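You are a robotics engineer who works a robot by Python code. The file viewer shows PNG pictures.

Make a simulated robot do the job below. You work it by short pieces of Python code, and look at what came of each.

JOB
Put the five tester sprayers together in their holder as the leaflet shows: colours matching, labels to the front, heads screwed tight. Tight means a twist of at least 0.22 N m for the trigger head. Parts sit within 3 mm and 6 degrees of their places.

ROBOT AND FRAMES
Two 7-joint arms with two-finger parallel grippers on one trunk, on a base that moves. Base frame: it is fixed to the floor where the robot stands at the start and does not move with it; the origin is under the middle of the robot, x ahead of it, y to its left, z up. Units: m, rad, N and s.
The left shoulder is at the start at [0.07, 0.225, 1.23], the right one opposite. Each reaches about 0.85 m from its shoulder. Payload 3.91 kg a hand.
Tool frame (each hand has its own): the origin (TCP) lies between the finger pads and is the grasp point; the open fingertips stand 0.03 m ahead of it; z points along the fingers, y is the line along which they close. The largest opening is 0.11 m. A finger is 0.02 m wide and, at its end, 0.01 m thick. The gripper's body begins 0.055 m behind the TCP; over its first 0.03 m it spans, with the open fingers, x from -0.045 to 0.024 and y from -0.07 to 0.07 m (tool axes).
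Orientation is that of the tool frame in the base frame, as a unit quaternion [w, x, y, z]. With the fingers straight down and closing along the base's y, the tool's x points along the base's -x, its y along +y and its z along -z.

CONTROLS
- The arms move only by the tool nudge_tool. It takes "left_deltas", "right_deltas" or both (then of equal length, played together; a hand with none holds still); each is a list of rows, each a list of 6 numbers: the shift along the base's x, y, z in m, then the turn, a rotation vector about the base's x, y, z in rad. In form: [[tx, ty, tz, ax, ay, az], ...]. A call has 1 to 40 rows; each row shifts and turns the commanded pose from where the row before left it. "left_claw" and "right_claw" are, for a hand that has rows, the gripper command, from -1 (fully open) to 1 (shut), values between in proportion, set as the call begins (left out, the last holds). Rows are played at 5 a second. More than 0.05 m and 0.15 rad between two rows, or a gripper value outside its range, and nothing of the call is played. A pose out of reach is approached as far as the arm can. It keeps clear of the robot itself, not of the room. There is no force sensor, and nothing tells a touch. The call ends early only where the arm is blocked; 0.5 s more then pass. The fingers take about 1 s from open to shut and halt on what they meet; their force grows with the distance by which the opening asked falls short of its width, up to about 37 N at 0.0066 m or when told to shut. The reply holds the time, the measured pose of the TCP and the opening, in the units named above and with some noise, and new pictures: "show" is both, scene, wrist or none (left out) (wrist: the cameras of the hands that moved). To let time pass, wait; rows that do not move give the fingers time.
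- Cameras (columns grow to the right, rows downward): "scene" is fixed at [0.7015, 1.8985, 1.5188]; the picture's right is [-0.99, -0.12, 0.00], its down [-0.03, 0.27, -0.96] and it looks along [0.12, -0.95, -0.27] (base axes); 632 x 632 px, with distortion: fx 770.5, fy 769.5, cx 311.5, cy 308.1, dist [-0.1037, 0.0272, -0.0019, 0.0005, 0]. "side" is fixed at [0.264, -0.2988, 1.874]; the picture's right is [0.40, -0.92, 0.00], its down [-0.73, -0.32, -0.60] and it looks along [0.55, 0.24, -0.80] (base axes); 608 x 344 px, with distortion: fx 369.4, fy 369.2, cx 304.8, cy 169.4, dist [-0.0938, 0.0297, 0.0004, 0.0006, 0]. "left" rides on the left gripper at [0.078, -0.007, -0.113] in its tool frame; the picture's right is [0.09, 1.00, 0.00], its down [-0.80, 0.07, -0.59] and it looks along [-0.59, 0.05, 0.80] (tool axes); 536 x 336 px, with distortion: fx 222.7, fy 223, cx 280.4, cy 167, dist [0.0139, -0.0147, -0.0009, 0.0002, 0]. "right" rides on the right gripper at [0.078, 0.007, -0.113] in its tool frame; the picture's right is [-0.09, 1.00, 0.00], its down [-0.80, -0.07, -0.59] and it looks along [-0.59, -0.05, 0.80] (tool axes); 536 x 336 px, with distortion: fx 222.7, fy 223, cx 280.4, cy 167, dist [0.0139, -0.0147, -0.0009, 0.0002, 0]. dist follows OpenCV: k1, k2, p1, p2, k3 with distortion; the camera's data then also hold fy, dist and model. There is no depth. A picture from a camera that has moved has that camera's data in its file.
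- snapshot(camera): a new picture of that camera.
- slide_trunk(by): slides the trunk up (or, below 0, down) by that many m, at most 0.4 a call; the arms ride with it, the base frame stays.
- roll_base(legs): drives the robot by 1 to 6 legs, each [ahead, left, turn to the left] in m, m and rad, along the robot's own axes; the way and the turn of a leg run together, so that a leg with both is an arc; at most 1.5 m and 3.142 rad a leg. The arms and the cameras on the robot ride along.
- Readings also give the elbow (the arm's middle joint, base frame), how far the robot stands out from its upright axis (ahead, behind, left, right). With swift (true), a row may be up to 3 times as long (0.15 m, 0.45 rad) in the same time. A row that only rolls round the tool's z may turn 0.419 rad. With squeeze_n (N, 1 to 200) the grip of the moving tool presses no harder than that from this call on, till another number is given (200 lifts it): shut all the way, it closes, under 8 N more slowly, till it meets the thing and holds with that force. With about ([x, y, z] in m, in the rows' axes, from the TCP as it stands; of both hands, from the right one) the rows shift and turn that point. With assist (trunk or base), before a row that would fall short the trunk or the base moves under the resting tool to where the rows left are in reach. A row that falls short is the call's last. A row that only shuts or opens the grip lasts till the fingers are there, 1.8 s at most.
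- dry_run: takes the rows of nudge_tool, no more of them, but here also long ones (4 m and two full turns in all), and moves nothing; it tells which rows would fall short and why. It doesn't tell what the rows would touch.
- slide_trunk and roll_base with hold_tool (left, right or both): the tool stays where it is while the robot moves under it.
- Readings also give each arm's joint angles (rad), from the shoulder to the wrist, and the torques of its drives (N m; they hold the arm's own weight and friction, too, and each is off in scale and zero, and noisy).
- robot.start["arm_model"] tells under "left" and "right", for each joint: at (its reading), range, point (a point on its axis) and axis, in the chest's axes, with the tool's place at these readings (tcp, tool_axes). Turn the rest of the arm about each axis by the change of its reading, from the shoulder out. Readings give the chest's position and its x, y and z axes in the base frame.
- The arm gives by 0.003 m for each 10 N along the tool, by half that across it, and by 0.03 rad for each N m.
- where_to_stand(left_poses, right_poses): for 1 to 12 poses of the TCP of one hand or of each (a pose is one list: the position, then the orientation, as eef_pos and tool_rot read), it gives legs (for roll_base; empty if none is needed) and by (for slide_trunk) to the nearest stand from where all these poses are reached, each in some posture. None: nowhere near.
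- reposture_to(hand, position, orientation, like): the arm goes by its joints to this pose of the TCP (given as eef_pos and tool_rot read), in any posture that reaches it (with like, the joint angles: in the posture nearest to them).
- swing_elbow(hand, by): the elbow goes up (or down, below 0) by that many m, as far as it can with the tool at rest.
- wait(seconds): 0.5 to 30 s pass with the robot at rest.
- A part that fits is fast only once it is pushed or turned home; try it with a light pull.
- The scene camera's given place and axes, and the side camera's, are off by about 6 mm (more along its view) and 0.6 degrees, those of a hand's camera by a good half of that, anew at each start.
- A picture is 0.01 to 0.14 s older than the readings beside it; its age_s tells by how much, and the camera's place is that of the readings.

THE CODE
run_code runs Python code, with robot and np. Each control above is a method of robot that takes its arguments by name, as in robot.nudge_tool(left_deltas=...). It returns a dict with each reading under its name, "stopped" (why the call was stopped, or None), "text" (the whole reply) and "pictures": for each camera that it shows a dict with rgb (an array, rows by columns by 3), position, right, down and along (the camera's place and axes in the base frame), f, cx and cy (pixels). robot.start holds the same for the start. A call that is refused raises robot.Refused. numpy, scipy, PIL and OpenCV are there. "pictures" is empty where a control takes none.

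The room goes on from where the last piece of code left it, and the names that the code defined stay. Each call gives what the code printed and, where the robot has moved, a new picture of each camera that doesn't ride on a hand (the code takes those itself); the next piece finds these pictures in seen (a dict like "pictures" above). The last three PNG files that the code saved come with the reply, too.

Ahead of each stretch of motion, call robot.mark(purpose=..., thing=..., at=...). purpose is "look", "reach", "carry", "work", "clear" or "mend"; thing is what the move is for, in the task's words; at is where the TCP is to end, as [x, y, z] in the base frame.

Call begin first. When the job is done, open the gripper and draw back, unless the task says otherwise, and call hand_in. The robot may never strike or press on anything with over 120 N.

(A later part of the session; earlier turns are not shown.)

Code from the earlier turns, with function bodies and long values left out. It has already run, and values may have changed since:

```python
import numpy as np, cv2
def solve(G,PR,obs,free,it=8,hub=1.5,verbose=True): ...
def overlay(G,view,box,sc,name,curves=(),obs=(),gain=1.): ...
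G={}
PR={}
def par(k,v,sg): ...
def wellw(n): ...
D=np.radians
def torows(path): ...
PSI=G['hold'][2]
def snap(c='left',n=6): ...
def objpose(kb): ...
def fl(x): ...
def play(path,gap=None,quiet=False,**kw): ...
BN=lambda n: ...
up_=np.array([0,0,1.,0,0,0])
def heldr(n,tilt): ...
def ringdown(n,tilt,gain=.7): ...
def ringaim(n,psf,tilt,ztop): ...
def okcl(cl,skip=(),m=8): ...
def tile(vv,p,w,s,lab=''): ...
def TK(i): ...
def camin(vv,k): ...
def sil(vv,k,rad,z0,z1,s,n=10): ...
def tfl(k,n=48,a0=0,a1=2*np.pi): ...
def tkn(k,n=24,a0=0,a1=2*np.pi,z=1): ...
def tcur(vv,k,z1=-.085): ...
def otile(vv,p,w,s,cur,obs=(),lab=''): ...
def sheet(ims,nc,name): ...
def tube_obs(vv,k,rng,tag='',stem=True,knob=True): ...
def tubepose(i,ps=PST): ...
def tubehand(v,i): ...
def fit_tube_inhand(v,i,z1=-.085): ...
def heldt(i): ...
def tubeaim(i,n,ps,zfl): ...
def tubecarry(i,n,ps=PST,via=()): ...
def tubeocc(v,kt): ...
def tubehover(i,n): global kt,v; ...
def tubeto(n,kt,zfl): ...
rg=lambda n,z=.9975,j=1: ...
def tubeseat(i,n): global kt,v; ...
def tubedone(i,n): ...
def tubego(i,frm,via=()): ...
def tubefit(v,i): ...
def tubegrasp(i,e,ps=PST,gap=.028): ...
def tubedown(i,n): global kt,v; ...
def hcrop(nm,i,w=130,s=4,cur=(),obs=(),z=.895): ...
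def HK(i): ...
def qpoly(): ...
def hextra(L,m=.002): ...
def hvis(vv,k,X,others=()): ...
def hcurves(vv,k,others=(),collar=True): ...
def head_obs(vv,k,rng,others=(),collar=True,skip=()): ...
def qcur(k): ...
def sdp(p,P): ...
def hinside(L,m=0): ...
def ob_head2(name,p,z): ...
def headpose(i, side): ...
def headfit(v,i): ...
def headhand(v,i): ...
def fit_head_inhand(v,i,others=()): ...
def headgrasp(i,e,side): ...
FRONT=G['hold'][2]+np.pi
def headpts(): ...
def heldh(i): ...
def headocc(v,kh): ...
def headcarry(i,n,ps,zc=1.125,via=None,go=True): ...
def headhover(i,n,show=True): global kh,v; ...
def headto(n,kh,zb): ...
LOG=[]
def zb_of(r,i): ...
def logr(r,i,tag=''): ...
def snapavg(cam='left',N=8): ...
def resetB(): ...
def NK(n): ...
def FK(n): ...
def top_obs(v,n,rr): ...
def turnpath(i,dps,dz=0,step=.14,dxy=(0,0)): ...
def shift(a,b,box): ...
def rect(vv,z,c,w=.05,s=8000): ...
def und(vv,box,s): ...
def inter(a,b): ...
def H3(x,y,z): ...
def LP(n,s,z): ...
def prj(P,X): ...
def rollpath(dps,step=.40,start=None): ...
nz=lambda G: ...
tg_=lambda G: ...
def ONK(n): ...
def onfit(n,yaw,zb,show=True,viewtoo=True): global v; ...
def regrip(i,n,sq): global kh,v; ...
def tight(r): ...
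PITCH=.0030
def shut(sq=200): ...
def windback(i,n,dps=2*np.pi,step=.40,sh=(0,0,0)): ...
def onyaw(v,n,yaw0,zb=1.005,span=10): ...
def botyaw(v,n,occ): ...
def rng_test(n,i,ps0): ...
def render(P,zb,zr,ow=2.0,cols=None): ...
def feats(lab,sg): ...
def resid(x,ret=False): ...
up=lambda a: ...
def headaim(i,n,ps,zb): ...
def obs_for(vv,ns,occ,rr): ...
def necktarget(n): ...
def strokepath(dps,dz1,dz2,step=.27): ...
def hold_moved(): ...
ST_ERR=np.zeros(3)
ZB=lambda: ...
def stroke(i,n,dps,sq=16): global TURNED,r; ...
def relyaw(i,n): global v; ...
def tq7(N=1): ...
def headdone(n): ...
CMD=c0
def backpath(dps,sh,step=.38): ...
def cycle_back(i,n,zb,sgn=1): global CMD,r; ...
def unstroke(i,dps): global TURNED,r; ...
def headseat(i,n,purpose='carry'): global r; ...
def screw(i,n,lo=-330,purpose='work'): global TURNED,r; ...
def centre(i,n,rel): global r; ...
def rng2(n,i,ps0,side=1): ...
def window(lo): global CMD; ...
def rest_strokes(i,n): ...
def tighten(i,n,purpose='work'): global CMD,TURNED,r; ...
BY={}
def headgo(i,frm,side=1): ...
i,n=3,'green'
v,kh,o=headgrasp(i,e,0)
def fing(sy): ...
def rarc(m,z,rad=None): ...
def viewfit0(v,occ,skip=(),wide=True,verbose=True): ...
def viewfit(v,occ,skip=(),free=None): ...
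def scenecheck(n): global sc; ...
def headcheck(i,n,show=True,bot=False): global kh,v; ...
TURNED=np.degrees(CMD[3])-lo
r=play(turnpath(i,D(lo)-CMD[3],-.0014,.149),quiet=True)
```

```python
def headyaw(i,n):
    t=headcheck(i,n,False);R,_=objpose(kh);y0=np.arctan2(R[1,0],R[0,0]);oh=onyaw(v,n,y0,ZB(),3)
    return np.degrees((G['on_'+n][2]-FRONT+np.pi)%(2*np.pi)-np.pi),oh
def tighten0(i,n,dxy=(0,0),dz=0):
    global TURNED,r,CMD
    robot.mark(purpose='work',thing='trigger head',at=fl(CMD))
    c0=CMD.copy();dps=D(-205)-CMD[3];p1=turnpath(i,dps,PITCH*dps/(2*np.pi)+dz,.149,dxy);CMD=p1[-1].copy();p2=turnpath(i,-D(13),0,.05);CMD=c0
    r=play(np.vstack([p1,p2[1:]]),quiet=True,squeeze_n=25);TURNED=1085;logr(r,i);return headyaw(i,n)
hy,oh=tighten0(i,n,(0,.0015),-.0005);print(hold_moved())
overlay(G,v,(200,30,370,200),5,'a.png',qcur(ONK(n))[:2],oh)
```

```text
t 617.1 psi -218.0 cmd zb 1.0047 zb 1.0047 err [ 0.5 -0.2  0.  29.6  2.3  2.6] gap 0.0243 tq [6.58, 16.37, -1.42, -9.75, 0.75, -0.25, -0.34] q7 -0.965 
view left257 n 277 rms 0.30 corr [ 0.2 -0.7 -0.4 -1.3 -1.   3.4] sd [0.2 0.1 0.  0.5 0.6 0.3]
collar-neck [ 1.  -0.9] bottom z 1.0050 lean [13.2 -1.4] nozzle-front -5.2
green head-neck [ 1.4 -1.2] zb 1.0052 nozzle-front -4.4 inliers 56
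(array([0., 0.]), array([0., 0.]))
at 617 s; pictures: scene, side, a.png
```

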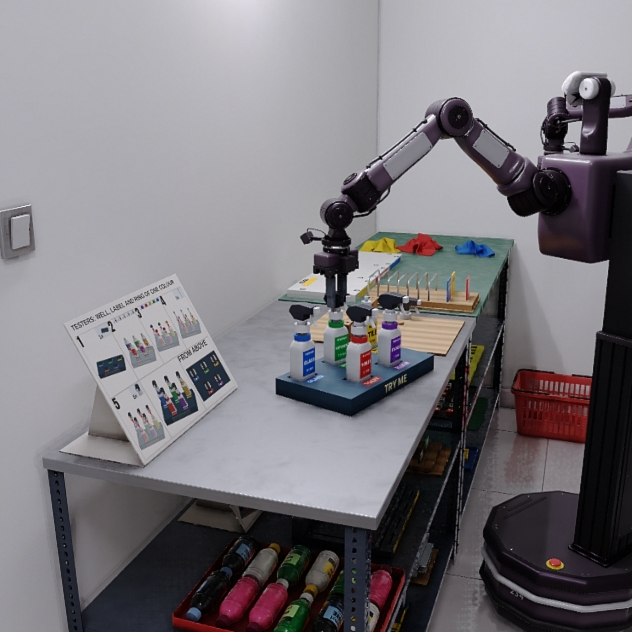

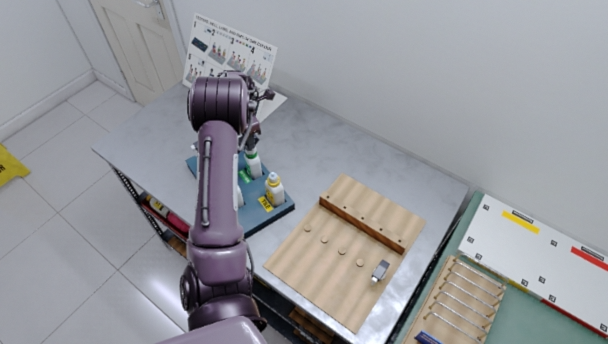

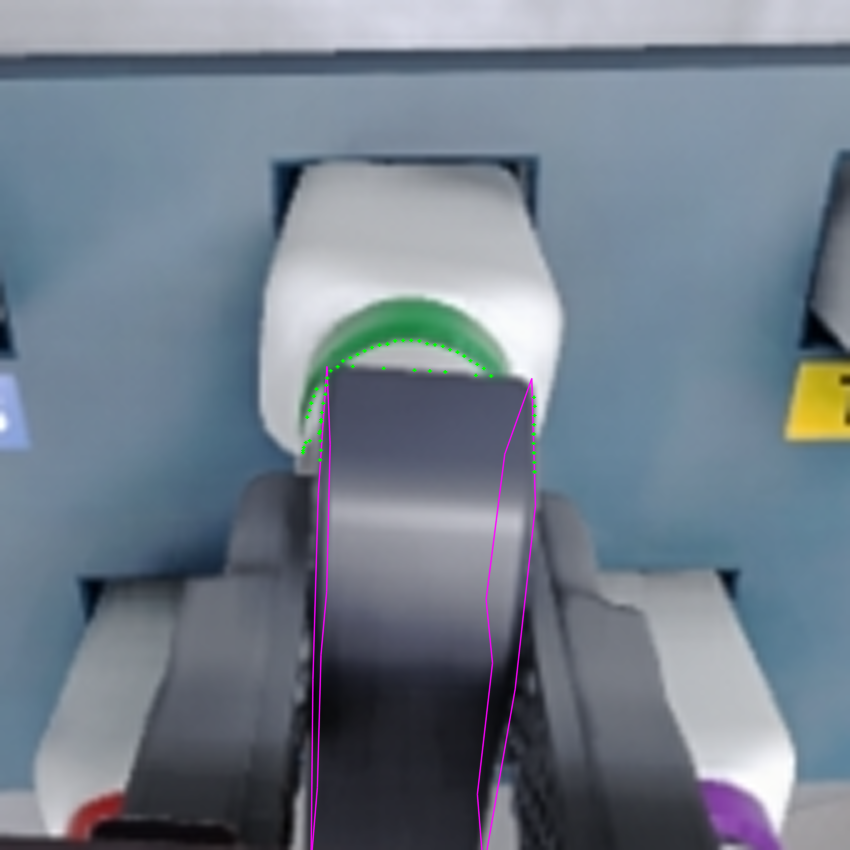

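```python
for k in range(4):
    q=r['left_joint torques'][6]
    if q<-.44:break
    r=play(turnpath(i,-D(np.clip((q+.49)/.036,2,4.5)),0,.14),quiet=True);logr(r,i);hy,oh=headyaw(i,n)
print(hold_moved())
overlay(G,v,(200,30,370,200),5,'a.png',qcur(ONK(n))[:2],oh)
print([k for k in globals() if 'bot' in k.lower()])
```

```text
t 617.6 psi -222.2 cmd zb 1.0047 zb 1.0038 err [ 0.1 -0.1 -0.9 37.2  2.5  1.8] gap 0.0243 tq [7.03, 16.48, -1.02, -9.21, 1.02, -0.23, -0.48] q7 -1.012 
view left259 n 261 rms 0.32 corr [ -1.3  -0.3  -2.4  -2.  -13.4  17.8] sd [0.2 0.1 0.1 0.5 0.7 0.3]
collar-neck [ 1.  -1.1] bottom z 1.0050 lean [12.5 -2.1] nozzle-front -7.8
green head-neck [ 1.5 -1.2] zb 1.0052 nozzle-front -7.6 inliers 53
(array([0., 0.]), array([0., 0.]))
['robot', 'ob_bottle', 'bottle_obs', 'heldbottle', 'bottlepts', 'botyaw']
at 618 s; pictures: scene, side, a.png
```

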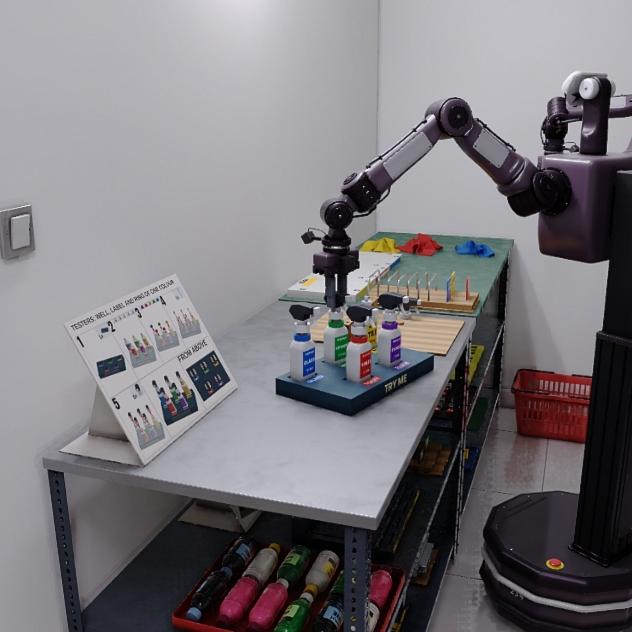

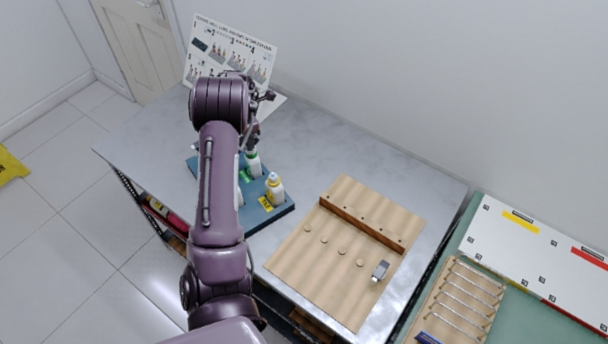

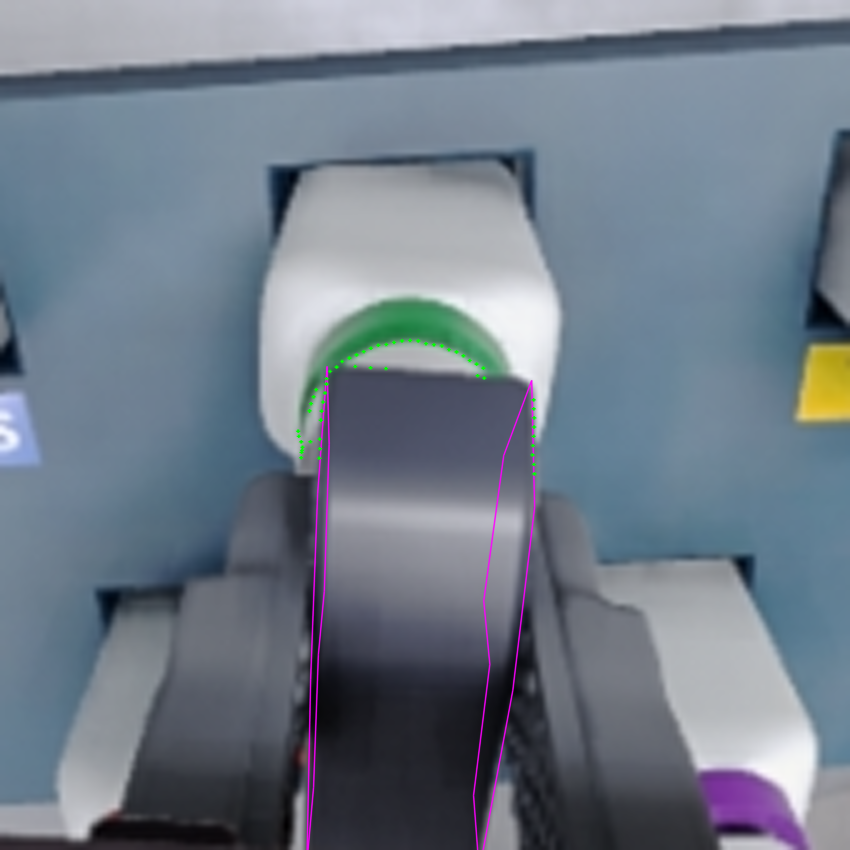

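```python
dps=D(-.5)+PSI-np.pi-CMD[3];print(np.degrees(dps))
r=play(turnpath(i,dps,0,.09,(-.0008,.0008)),quiet=True);logr(r,i);hy,oh=headyaw(i,n);print(hold_moved())
overlay(G,v,(200,30,370,200),5,'a.png',qcur(ONK(n))[:2],oh)
```

```text
11.06434248766602
 t 618.6 psi -211.1 cmd zb 1.0047 zb 1.0049 err [ 2.2 -1.3  0.2 14.5  0.7  6.1] gap 0.0243 tq [6.51, 17.65, -2.21, -9.19, -0.15, -0.18, -0.02] q7 -0.888 
view left261 n 272 rms 0.32 corr [ 0.7  0.3  0.3 -2.4  2.  -1.3] sd [0.2 0.1 0.1 0.5 0.7 0.4]
collar-neck [ 1.4 -1.2] bottom z 1.0051 lean [13.8  4.2] nozzle-front 0.6
green head-neck [ 1.4 -0.9] zb 1.0046 nozzle-front 1.3 inliers 38
(array([0., 0.]), array([0., 0.]))
at 619 s; pictures: scene, side, a.png
```

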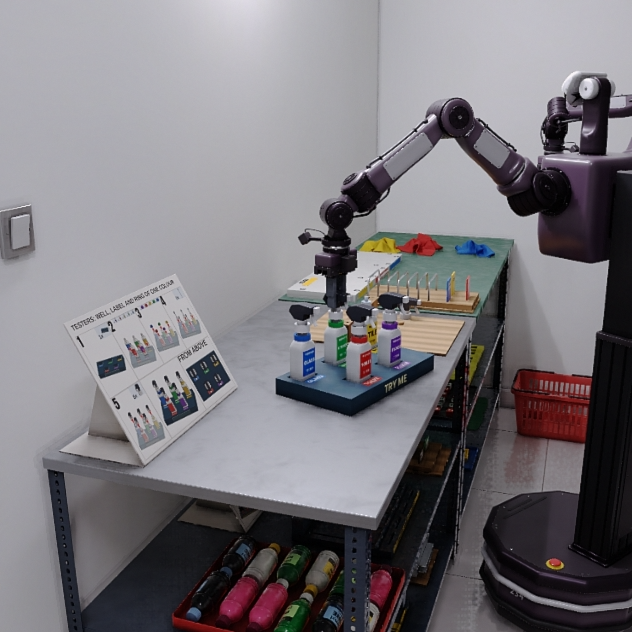

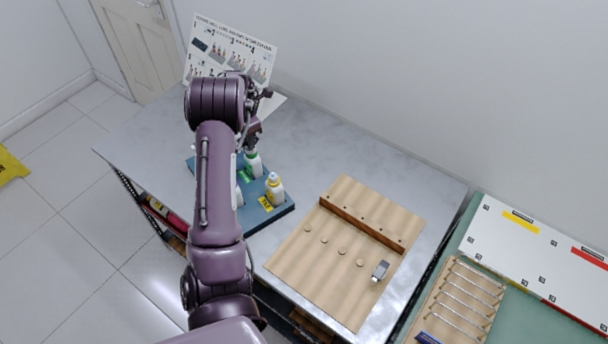

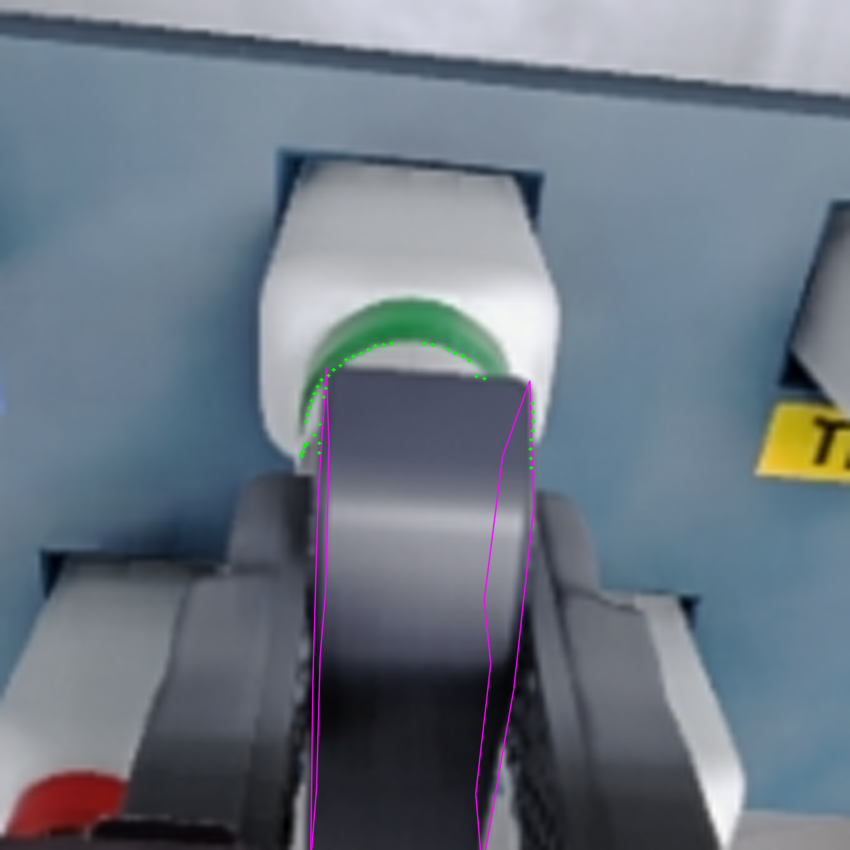

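```python
G['on_'+n][2]=FRONT+D(.9);G['on_'+n][3]=1.0047;G['on_'+n][:2]=BN(n)+[.0005,-.0004]
headdone(n)
v,e=headgo(4,'green',0)
print(e*1000)
```

```text
21 {'H4': 17, 'Bgreen': 11, 'Hgreen': 10}
open 0.0453
t 624.3 rows 20 stop None gap 0.0453 err [ 0.3 -1.2 -1.2 12.   0.7 -1.5] chest z 1.2777
  q [-0.93, 2.463, 0.517, 1.857, -0.857, 0.304, 0.047] tq [16.23, 2.87, 5.31, -3.93, 0.13, 0.0, -0.07]
hh4 [ 703.5 -339.7 2919.2] err [ 0.8 -1.  -1.9 10.4  0.1 -2.8] n 135 rms 0.27
[ 0.7822 -1.0442 -1.8653 10.3676  0.1124 -2.833 ]
at 624 s; pictures: scene, side, b.png
```

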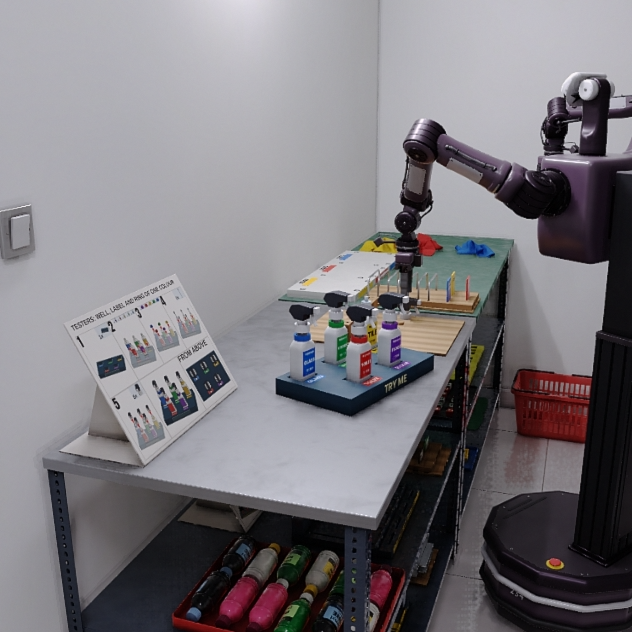

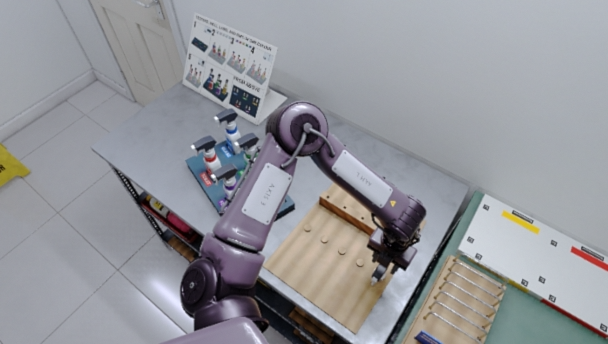

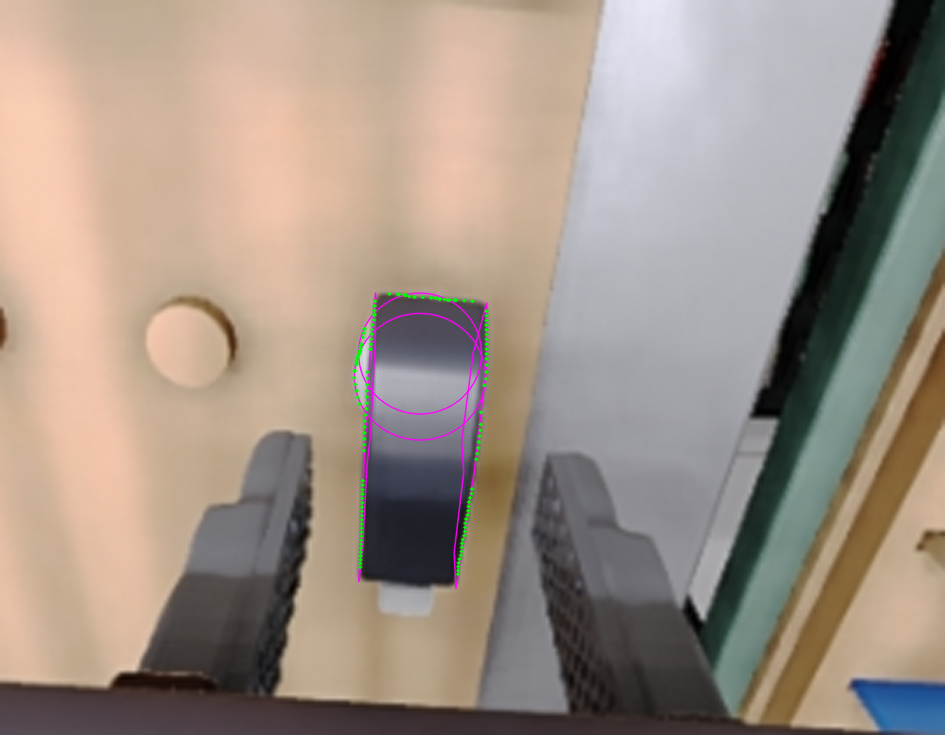

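```python
v,kh,o=headgrasp(4,e,0)
i,n=4,'yellow'
sc=snap('scene',16)
for m in ['blue','red','purple','green']:
    k='on_tmp';p0=G['on_'+m].copy();par(k,p0,[.003,.0003,.01,.002])
    for rr in(2,1.5,1):o=head_obs(sc,ONK('tmp'),rr);s_=solve(G,PR,o,[k],verbose=False)
    print(m,'vs model',((G[k]-p0)*1000).round(1),'vs well',((G[k][:2]-wellw(m)[:2])*1000).round(1),G[k][3].round(4))
ps=PSI-np.pi+D(12.7+BY[n]);p_=headcarry(i,n,ps,go=False)
print(robot.dry_run(left_deltas=torows(np.vstack([p_,p_[-1]-up_*.024])))['text'])
```

```text
t 626.0 rows 6 stop None gap 0.0453 err [ 1.8  0.4 -1.6 11.3  0.8 -2.4] chest z 1.2777
  q [-1.049, 2.484, 0.503, 1.813, -0.78, 0.236, 0.047] tq [16.57, 2.27, 4.99, -2.85, 0.09, -0.12, -0.03]
gap 0.0244 t 627.1 [16.86, 2.87, 5.22, -3.24, 0.08, 0.02, -0.05]
ih4 [-1.1  0.3 62.9 -3.4 -2.6 -6.5] [0.2 0.1 0.5 2.6 2.8 3.3] [('eFG+', 8, -0.01, 0.01), ('eFG-', 8, 0.1, 0.11), ('xF', 11, -0.01, 0.14), ('eHA+', 2, -0.26, 0.06), ('cb', 19, -0.14, 0.32), ('cs', 4, -0.1, 0.17), ('ct', 2, 0.5, 0.18)]
blue vs model [-0.   0.   2.7 -0.4] vs well [ 0.5 -1.3] 1.0047
red vs model [-0.7  0.   1.8  0.1] vs well [-0.3 -0.9] 1.0044
purple vs model [-0.2  0.   1.9 -0. ] vs well [ 0.3 -1.5] 1.0043
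green vs model [-0.2 -0.  -0.   0.1] vs well [ 0.3 -0.1] 1.0048
19 {'Byellow': 23, '*board': 1, '*Byellow': 4}
every row is in reach
at 627 s; pictures: scene, side, a.png
```

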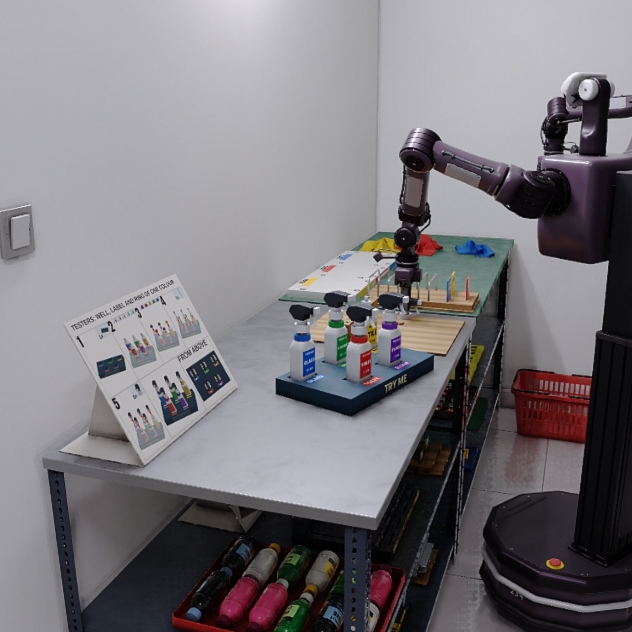

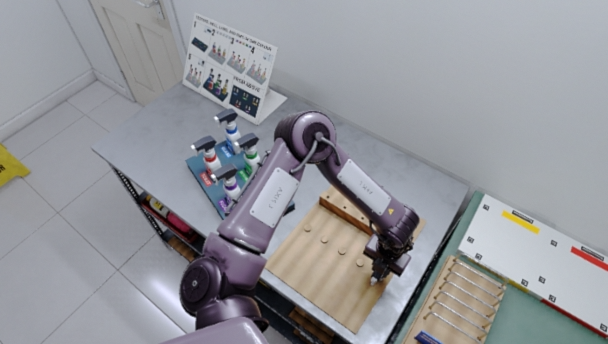

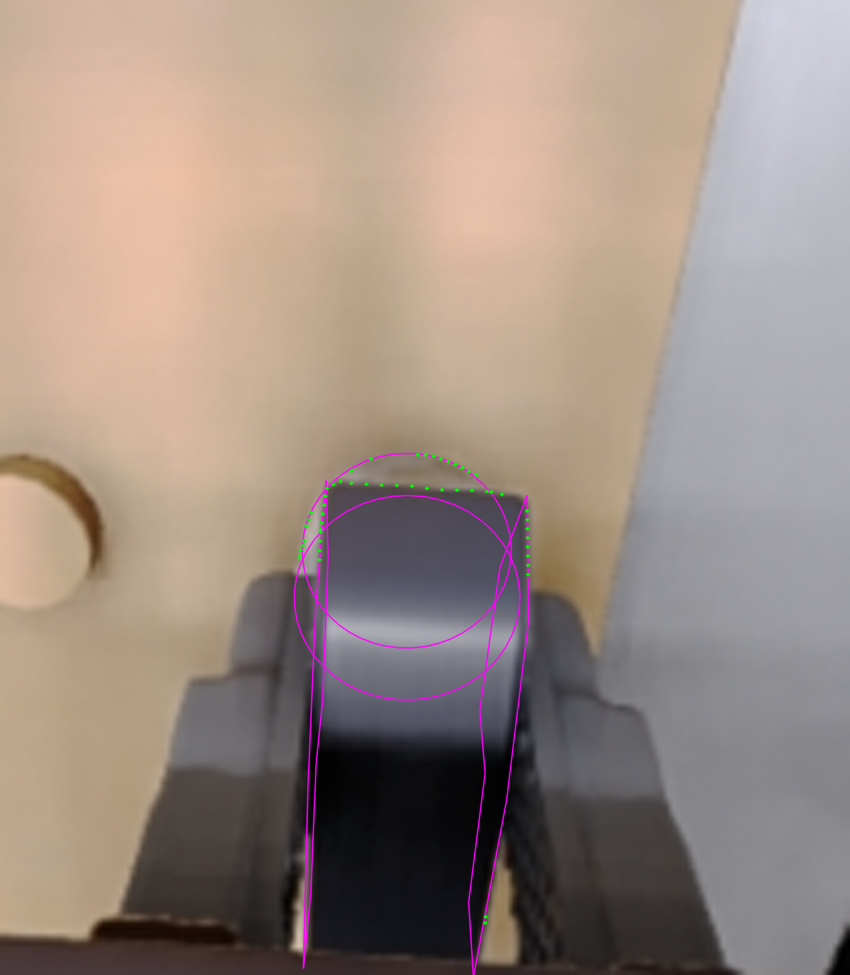

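```python
r=headcarry(i,n,ps)
logr(r,i)
t=headcheck(i,n)
```

```text
19 {'Byellow': 23, '*board': 1, '*Byellow': 4}
t 631.9 rows 18 stop None gap 0.0244 err [ 0.2 -0.5  0.7 12.6  3.   1.4] chest z 1.2794
  q [0.363, 2.236, -0.815, 1.785, -1.08, 0.527, -1.115] tq [4.32, 15.67, 6.21, -5.46, -0.05, 0.07, 0.0]
 t 631.9 psi -198.6 cmd zb 1.0215 zb 1.0222 err [ 0.2 -0.5  0.7 12.6  3.   1.4] gap 0.0244 tq [4.32, 15.67, 6.21, -5.46, -0.05, 0.07, 0.0] q7 -1.115 
view left266 n 301 rms 0.36 corr [-1.2 -2.4 -0.1 -1.3 -3.3  0.5] sd [0.1 0.2 0.1 0.6 0.5 0.6]
collar-neck [ 2.1 -0.3] bottom z 1.0214 lean [7.3 6.2] nozzle-front 13.0
scene vs hand fit [-0.7 -0.  -1.3  0.1] vs neck [ 1.4 -0.3]
at 632 s; pictures: scene, side, a.png, b.png
```

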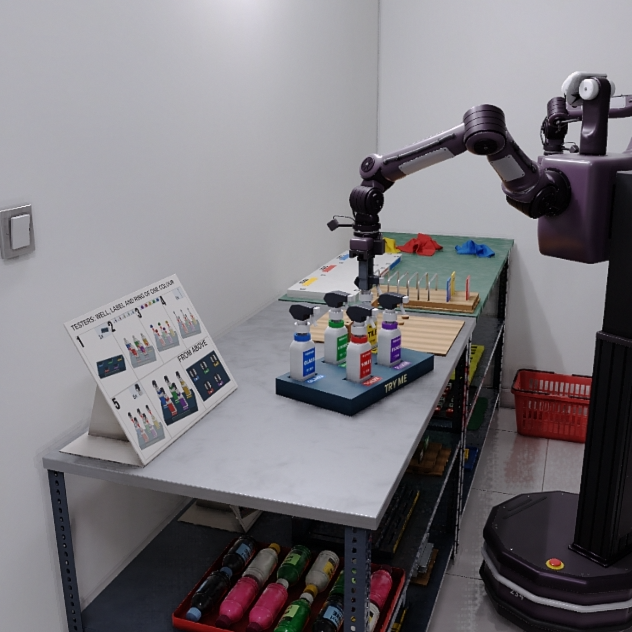

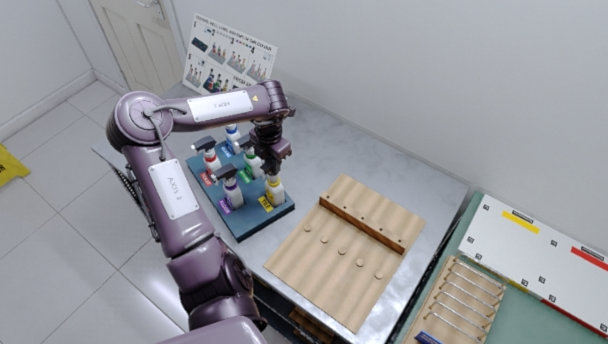

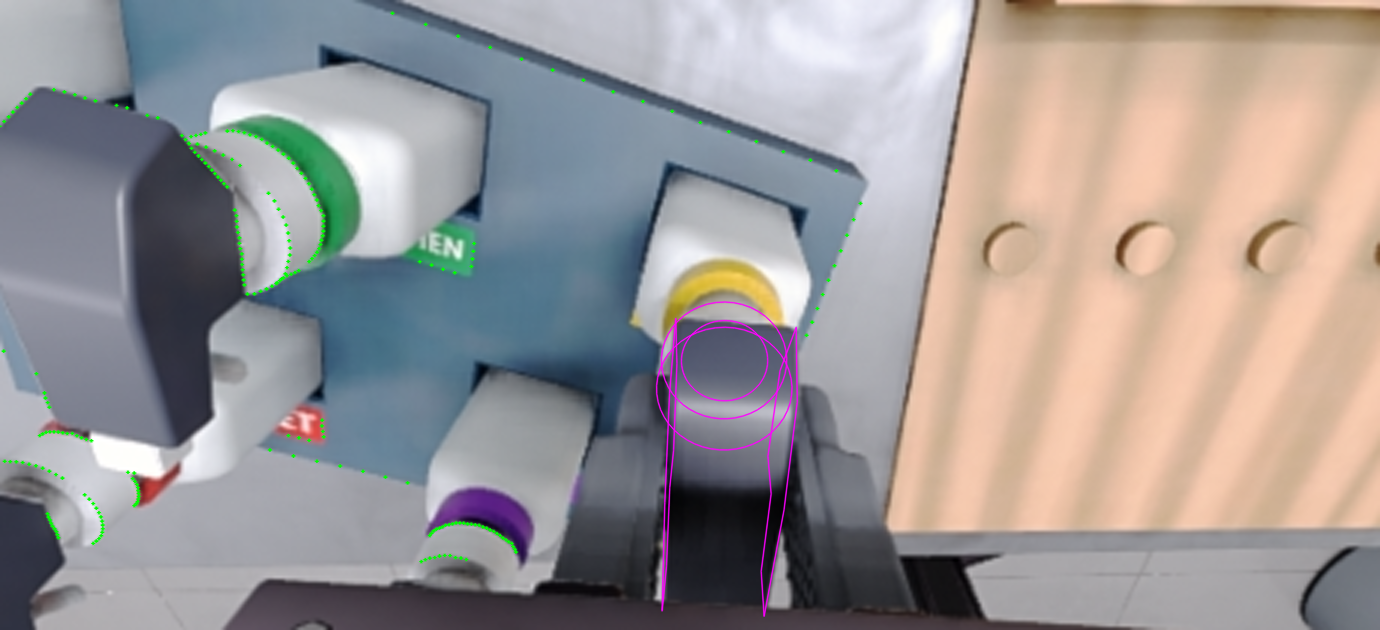

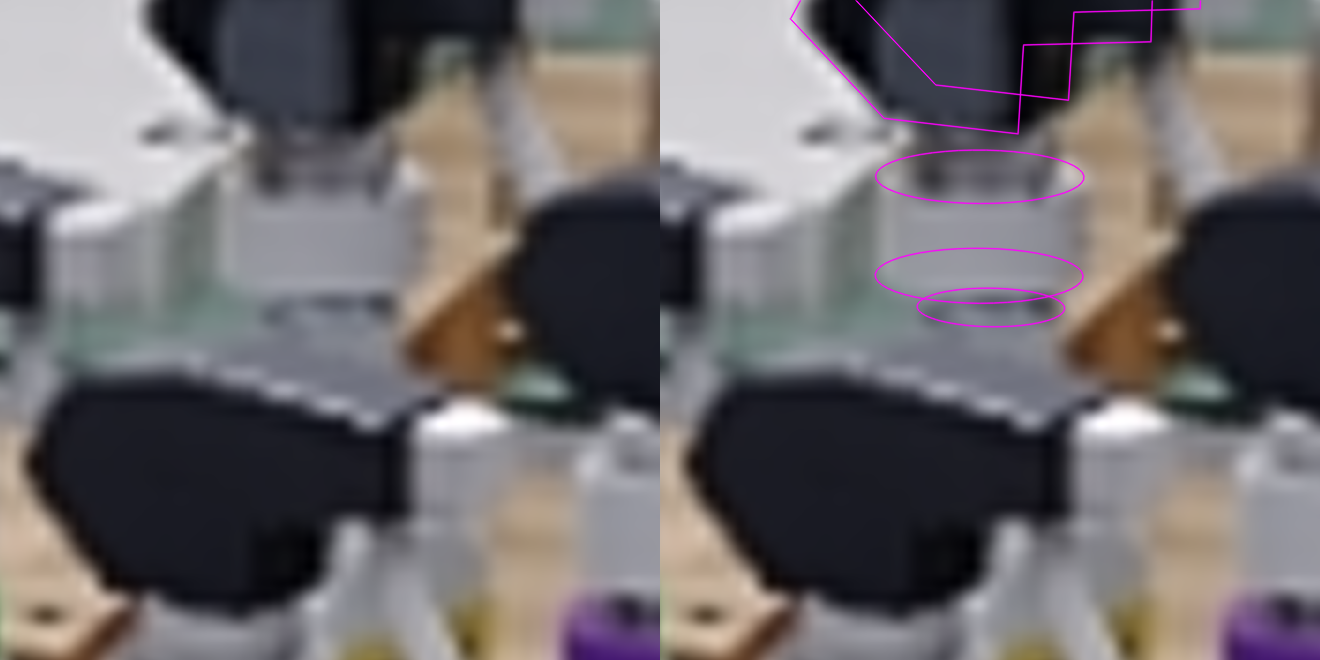

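```python
o=viewfit(v,headocc(v,kh),skip=(n,))
ks=['on_green','on_purple','on_red']
for k in ks:PR[k]=(G[k].copy(),np.array([.0006,.0009,.015,.0003]))
solve(G,PR,o,['v_'+v.name]+ks,verbose=False)
print({k:(((G[k][:2]-wellw(k[3:])[:2])*1000).round(1),np.degrees(G[k][2]-FRONT).round(1)%360) for k in ks},'rms',np.sqrt(np.mean(np.concatenate([x.res(G) for x in o])**2)))
t=headcheck(i,n,False);ds=scenecheck(n)
d=BN(n)-t[:2]-np.r_[ds[0],0]*.5;print(d*1000)
assert np.linalg.norm(d)<.003
robot.mark(purpose='carry',thing='trigger head',at=fl(headto(n,kh,1.0135)))
a=CMD.copy();a[:2]+=d*.85;a[2]-=.002
r=play(np.array([CMD,a]),quiet=True);logr(r,i);t=headcheck(i,n,False);ds=scenecheck(n)
d=BN(n)-t[:2]-np.r_[ds[0],0]*.5;print(d*1000)
```

```text
view left266 n 301 rms 0.36 corr [-1.2 -2.4 -0.1 -1.3 -3.3  0.5] sd [0.1 0.2 0.1 0.6 0.5 0.6]
{'on_green': (array([ 0.3, -0.4]), np.float64(1.0)), 'on_purple': (array([ 0.1, -0.9]), np.float64(1.2)), 'on_red': (array([-0.2, -0.5]), np.float64(359.8))} rms 0.2550661086456537
view left268 n 319 rms 0.25 corr [ 0.3 -2.2  0.  -1.8  0.4  3. ] sd [0.1 0.2 0.1 0.6 0.4 0.6]
collar-neck [ 1.8 -0.9] bottom z 1.0214 lean [5.8 1.9] nozzle-front 13.0
scene vs hand fit [-0.4 -0.  -1.3 -0. ] vs neck [ 1.4 -0.9]
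[-1.6034  0.9171]
 t 632.4 psi -198.6 cmd zb 1.0195 zb 1.0193 err [ 0.6 -0.  -0.2 12.9  4.5  0.1] gap 0.0244 tq [5.01, 15.14, 5.75, -5.54, 0.15, -0.08, -0.05] q7 -1.117 
view left270 n 307 rms 0.26 corr [ 0.5  0.1 -1.7 -2.2  0.1  2.1] sd [0.1 0.2 0.1 0.6 0.4 0.6]
collar-neck [ 1.1 -0. ] bottom z 1.0205 lean [6.1 1.7] nozzle-front 13.0
scene vs hand fit [-0.4  0.  -1.4 -0.6] vs neck [ 0.7 -0. ]
[-0.9081  0.0374]
at 632 s; pictures: scene, side
```

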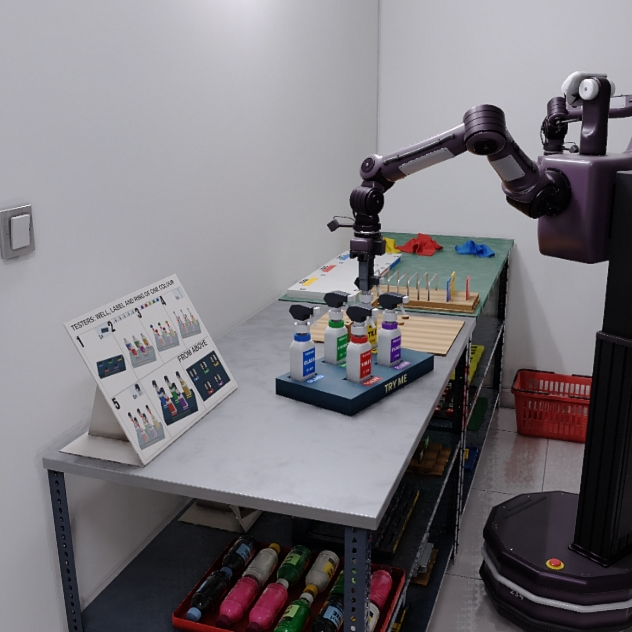

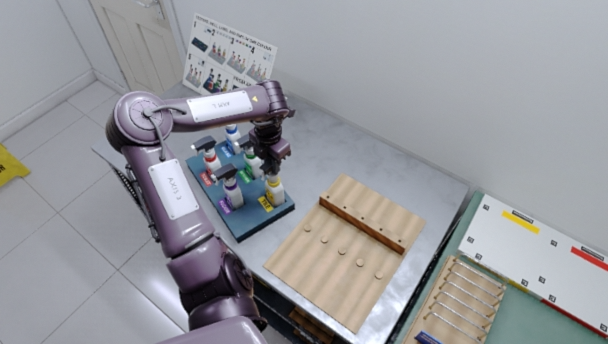

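```python
a=CMD.copy();a[:2]+=d*1.0;a[2]-=.0005
r=play(np.array([CMD,a]),quiet=True);logr(r,i);t=headcheck(i,n,False);ds=scenecheck(n)
d=BN(n)-t[:2]-np.r_[ds[0],0]*.5;print(d*1000)
if np.linalg.norm(d)<.00055:
    a=CMD.copy();a[:2]+=d*.6;dz=1.0120-t[2]
    r=play(np.array([CMD]+[a+up_*dz*f for f in(.25,.5,.75,1)]),quiet=True);logr(r,i)
    t=headcheck(i,n)
    for lo in(-310,-320,-330,-345):print(lo,window(lo))
```

```text
t 633.0 psi -198.6 cmd zb 1.0190 zb 1.0196 err [ 1.   0.4  0.6 13.1  3.5  0.5] gap 0.0244 tq [5.07, 15.6, 5.51, -5.39, 0.12, -0.12, 0.01] q7 -1.117 
view left272 n 312 rms 0.26 corr [-1.  -1.8 -0.1 -2.9 -0.6  1.1] sd [0.1 0.2 0.1 0.5 0.4 0.6]
collar-neck [0.4 0.5] bottom z 1.0198 lean [5.7 2. ] nozzle-front 13.0
scene vs hand fit [-0.4 -0.  -0.6 -0.3] vs neck [-0.   0.5]
[-0.1903 -0.4877]
 t 634.2 psi -198.6 cmd zb 1.0112 zb 1.0135 err [ 1.2 -0.7  2.2 13.3  3.4  1. ] gap 0.0244 tq [2.82, 12.17, 3.88, -4.56, 0.21, -0.08, -0.11] q7 -1.112 
view left274 n 294 rms 0.25 corr [ 0.2 -0.1 -1.6 -3.1  0.9  1.5] sd [0.2 0.2 0.1 0.6 0.6 0.6]
collar-neck [-0.2 -0.7] bottom z 1.0142 lean [5.3 1.8] nozzle-front 13.0
scene vs hand fit [-0.4  0.  -0.7 -0.9] vs neck [-0.6 -0.7]
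-310 left hand would fall short: row 25 (row 25: joint 5, 7 at its end (1 is at the shoulder); short by 0.001 m and 0.07 rad; another posture of 
-320 every row is in reach
-330 every row is in reach
-345 left hand would fall short: row 7, 8, 9 (row 7: joint 2, 7 at its end (1 is at the shoulder); short by 0.001 m and 0.157 rad; another postur
at 634 s; pictures: scene, side, a.png, b.png
```

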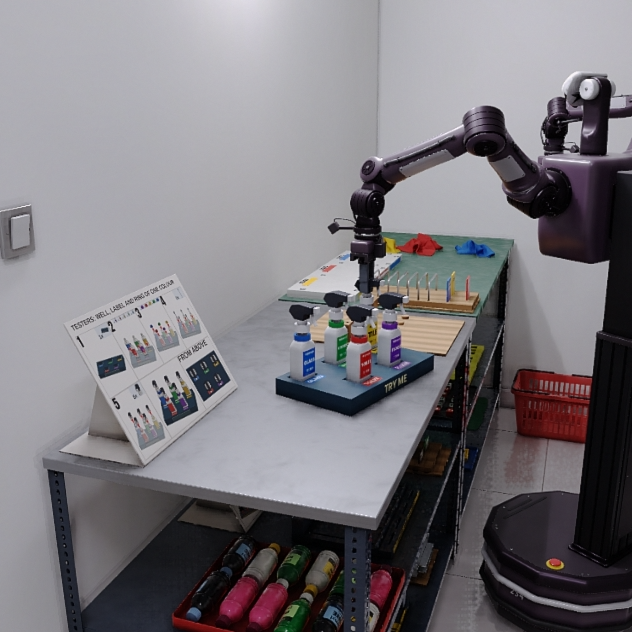

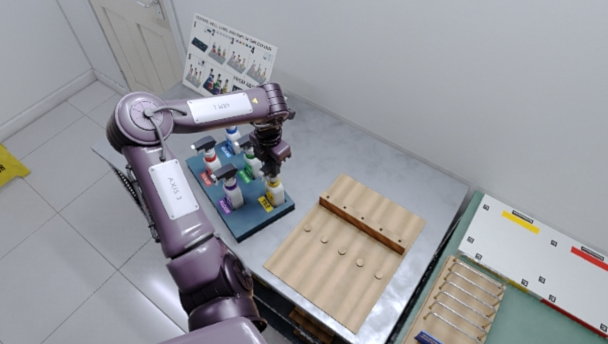

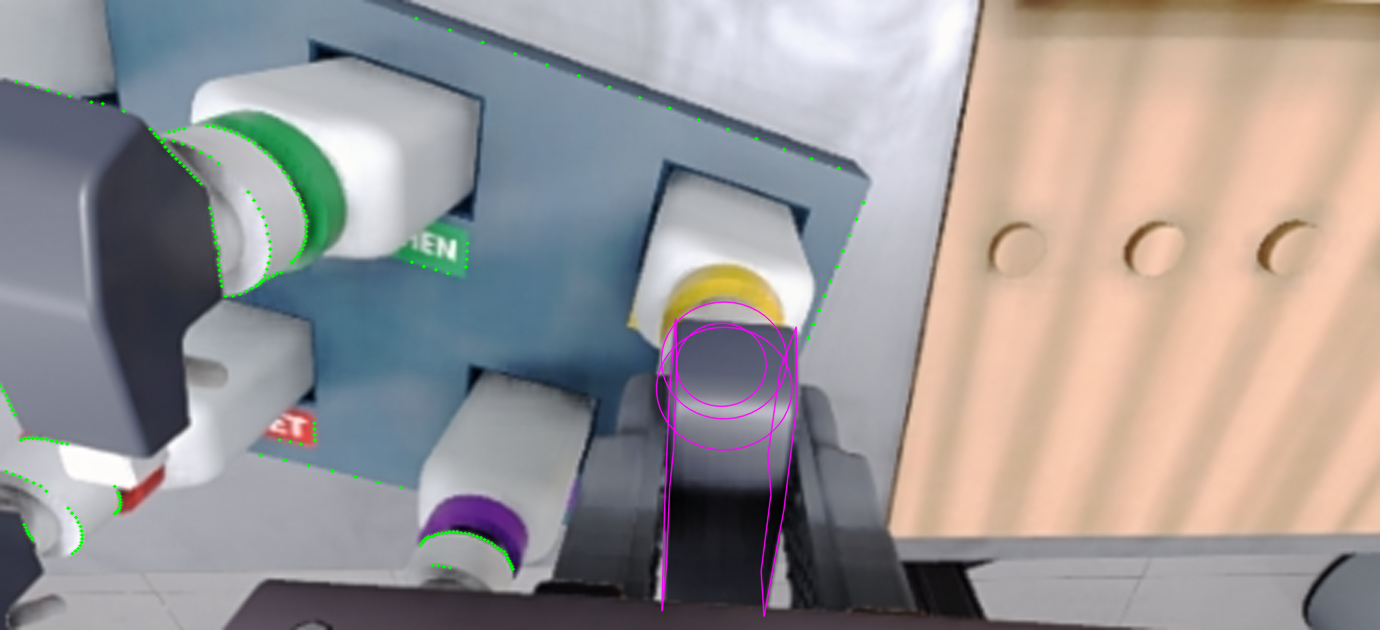

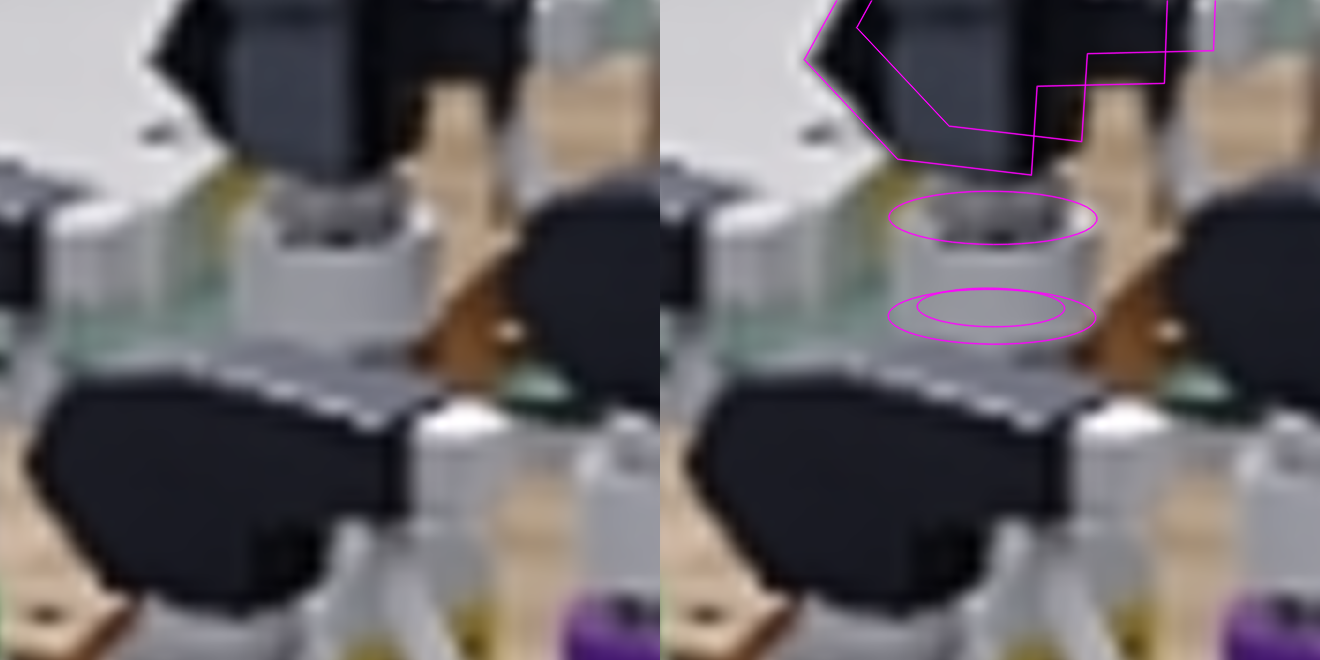

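```python
for lo in(-314,-317,-333,-337):print(lo,window(lo)[:60])
lo=-324
robot.mark(purpose='work',thing='trigger head',at=fl(CMD-up_*.003))
ST_ERR[:]=0;TURNED=np.degrees(CMD[3])-lo
r=play(turnpath(i,D(lo)-CMD[3],-.0012,.149),quiet=True);logr(r,i,'%.0f'%TURNED)
t=headcheck(i,n);print(hold_moved(),ZB())
print(robot.dry_run(left_deltas=torows(backpath(2*np.pi,np.zeros(3))))['text'][:200])
```

```text
-314 every row is in reach
-317 every row is in reach
-333 left hand would fall short: row 8 (row 8: joint 2, 7 at its 
-337 left hand would fall short: row 8 (row 8: joint 2, 7 at its 
125 t 637.7 psi -324.0 cmd zb 1.0100 zb 1.0129 err [ 1.4 -0.5  2.9 18.   4.5  3. ] gap 0.0244 tq [4.68, 12.42, 1.39, -4.71, 0.08, 0.46, -0.12] q7 -3.014 
view left276 n 221 rms 0.18 corr [-1.3 -0.5 -0.3 -1.7  0.9 -0.9] sd [0.3 0.3 0.2 1.2 0.9 0.9]
collar-neck [-0.3 -1.5] bottom z 1.0128 lean [-1.8 -8.8] nozzle-front -112.2
scene vs hand fit [-0.3 -0.  -0.  -0.3] vs neck [-0.6 -1.5]
(array([0., 0.]), array([0., 0.])) 1.0124554015103897
every row is in reach
at 638 s; pictures: scene, side, a.png, b.png
```

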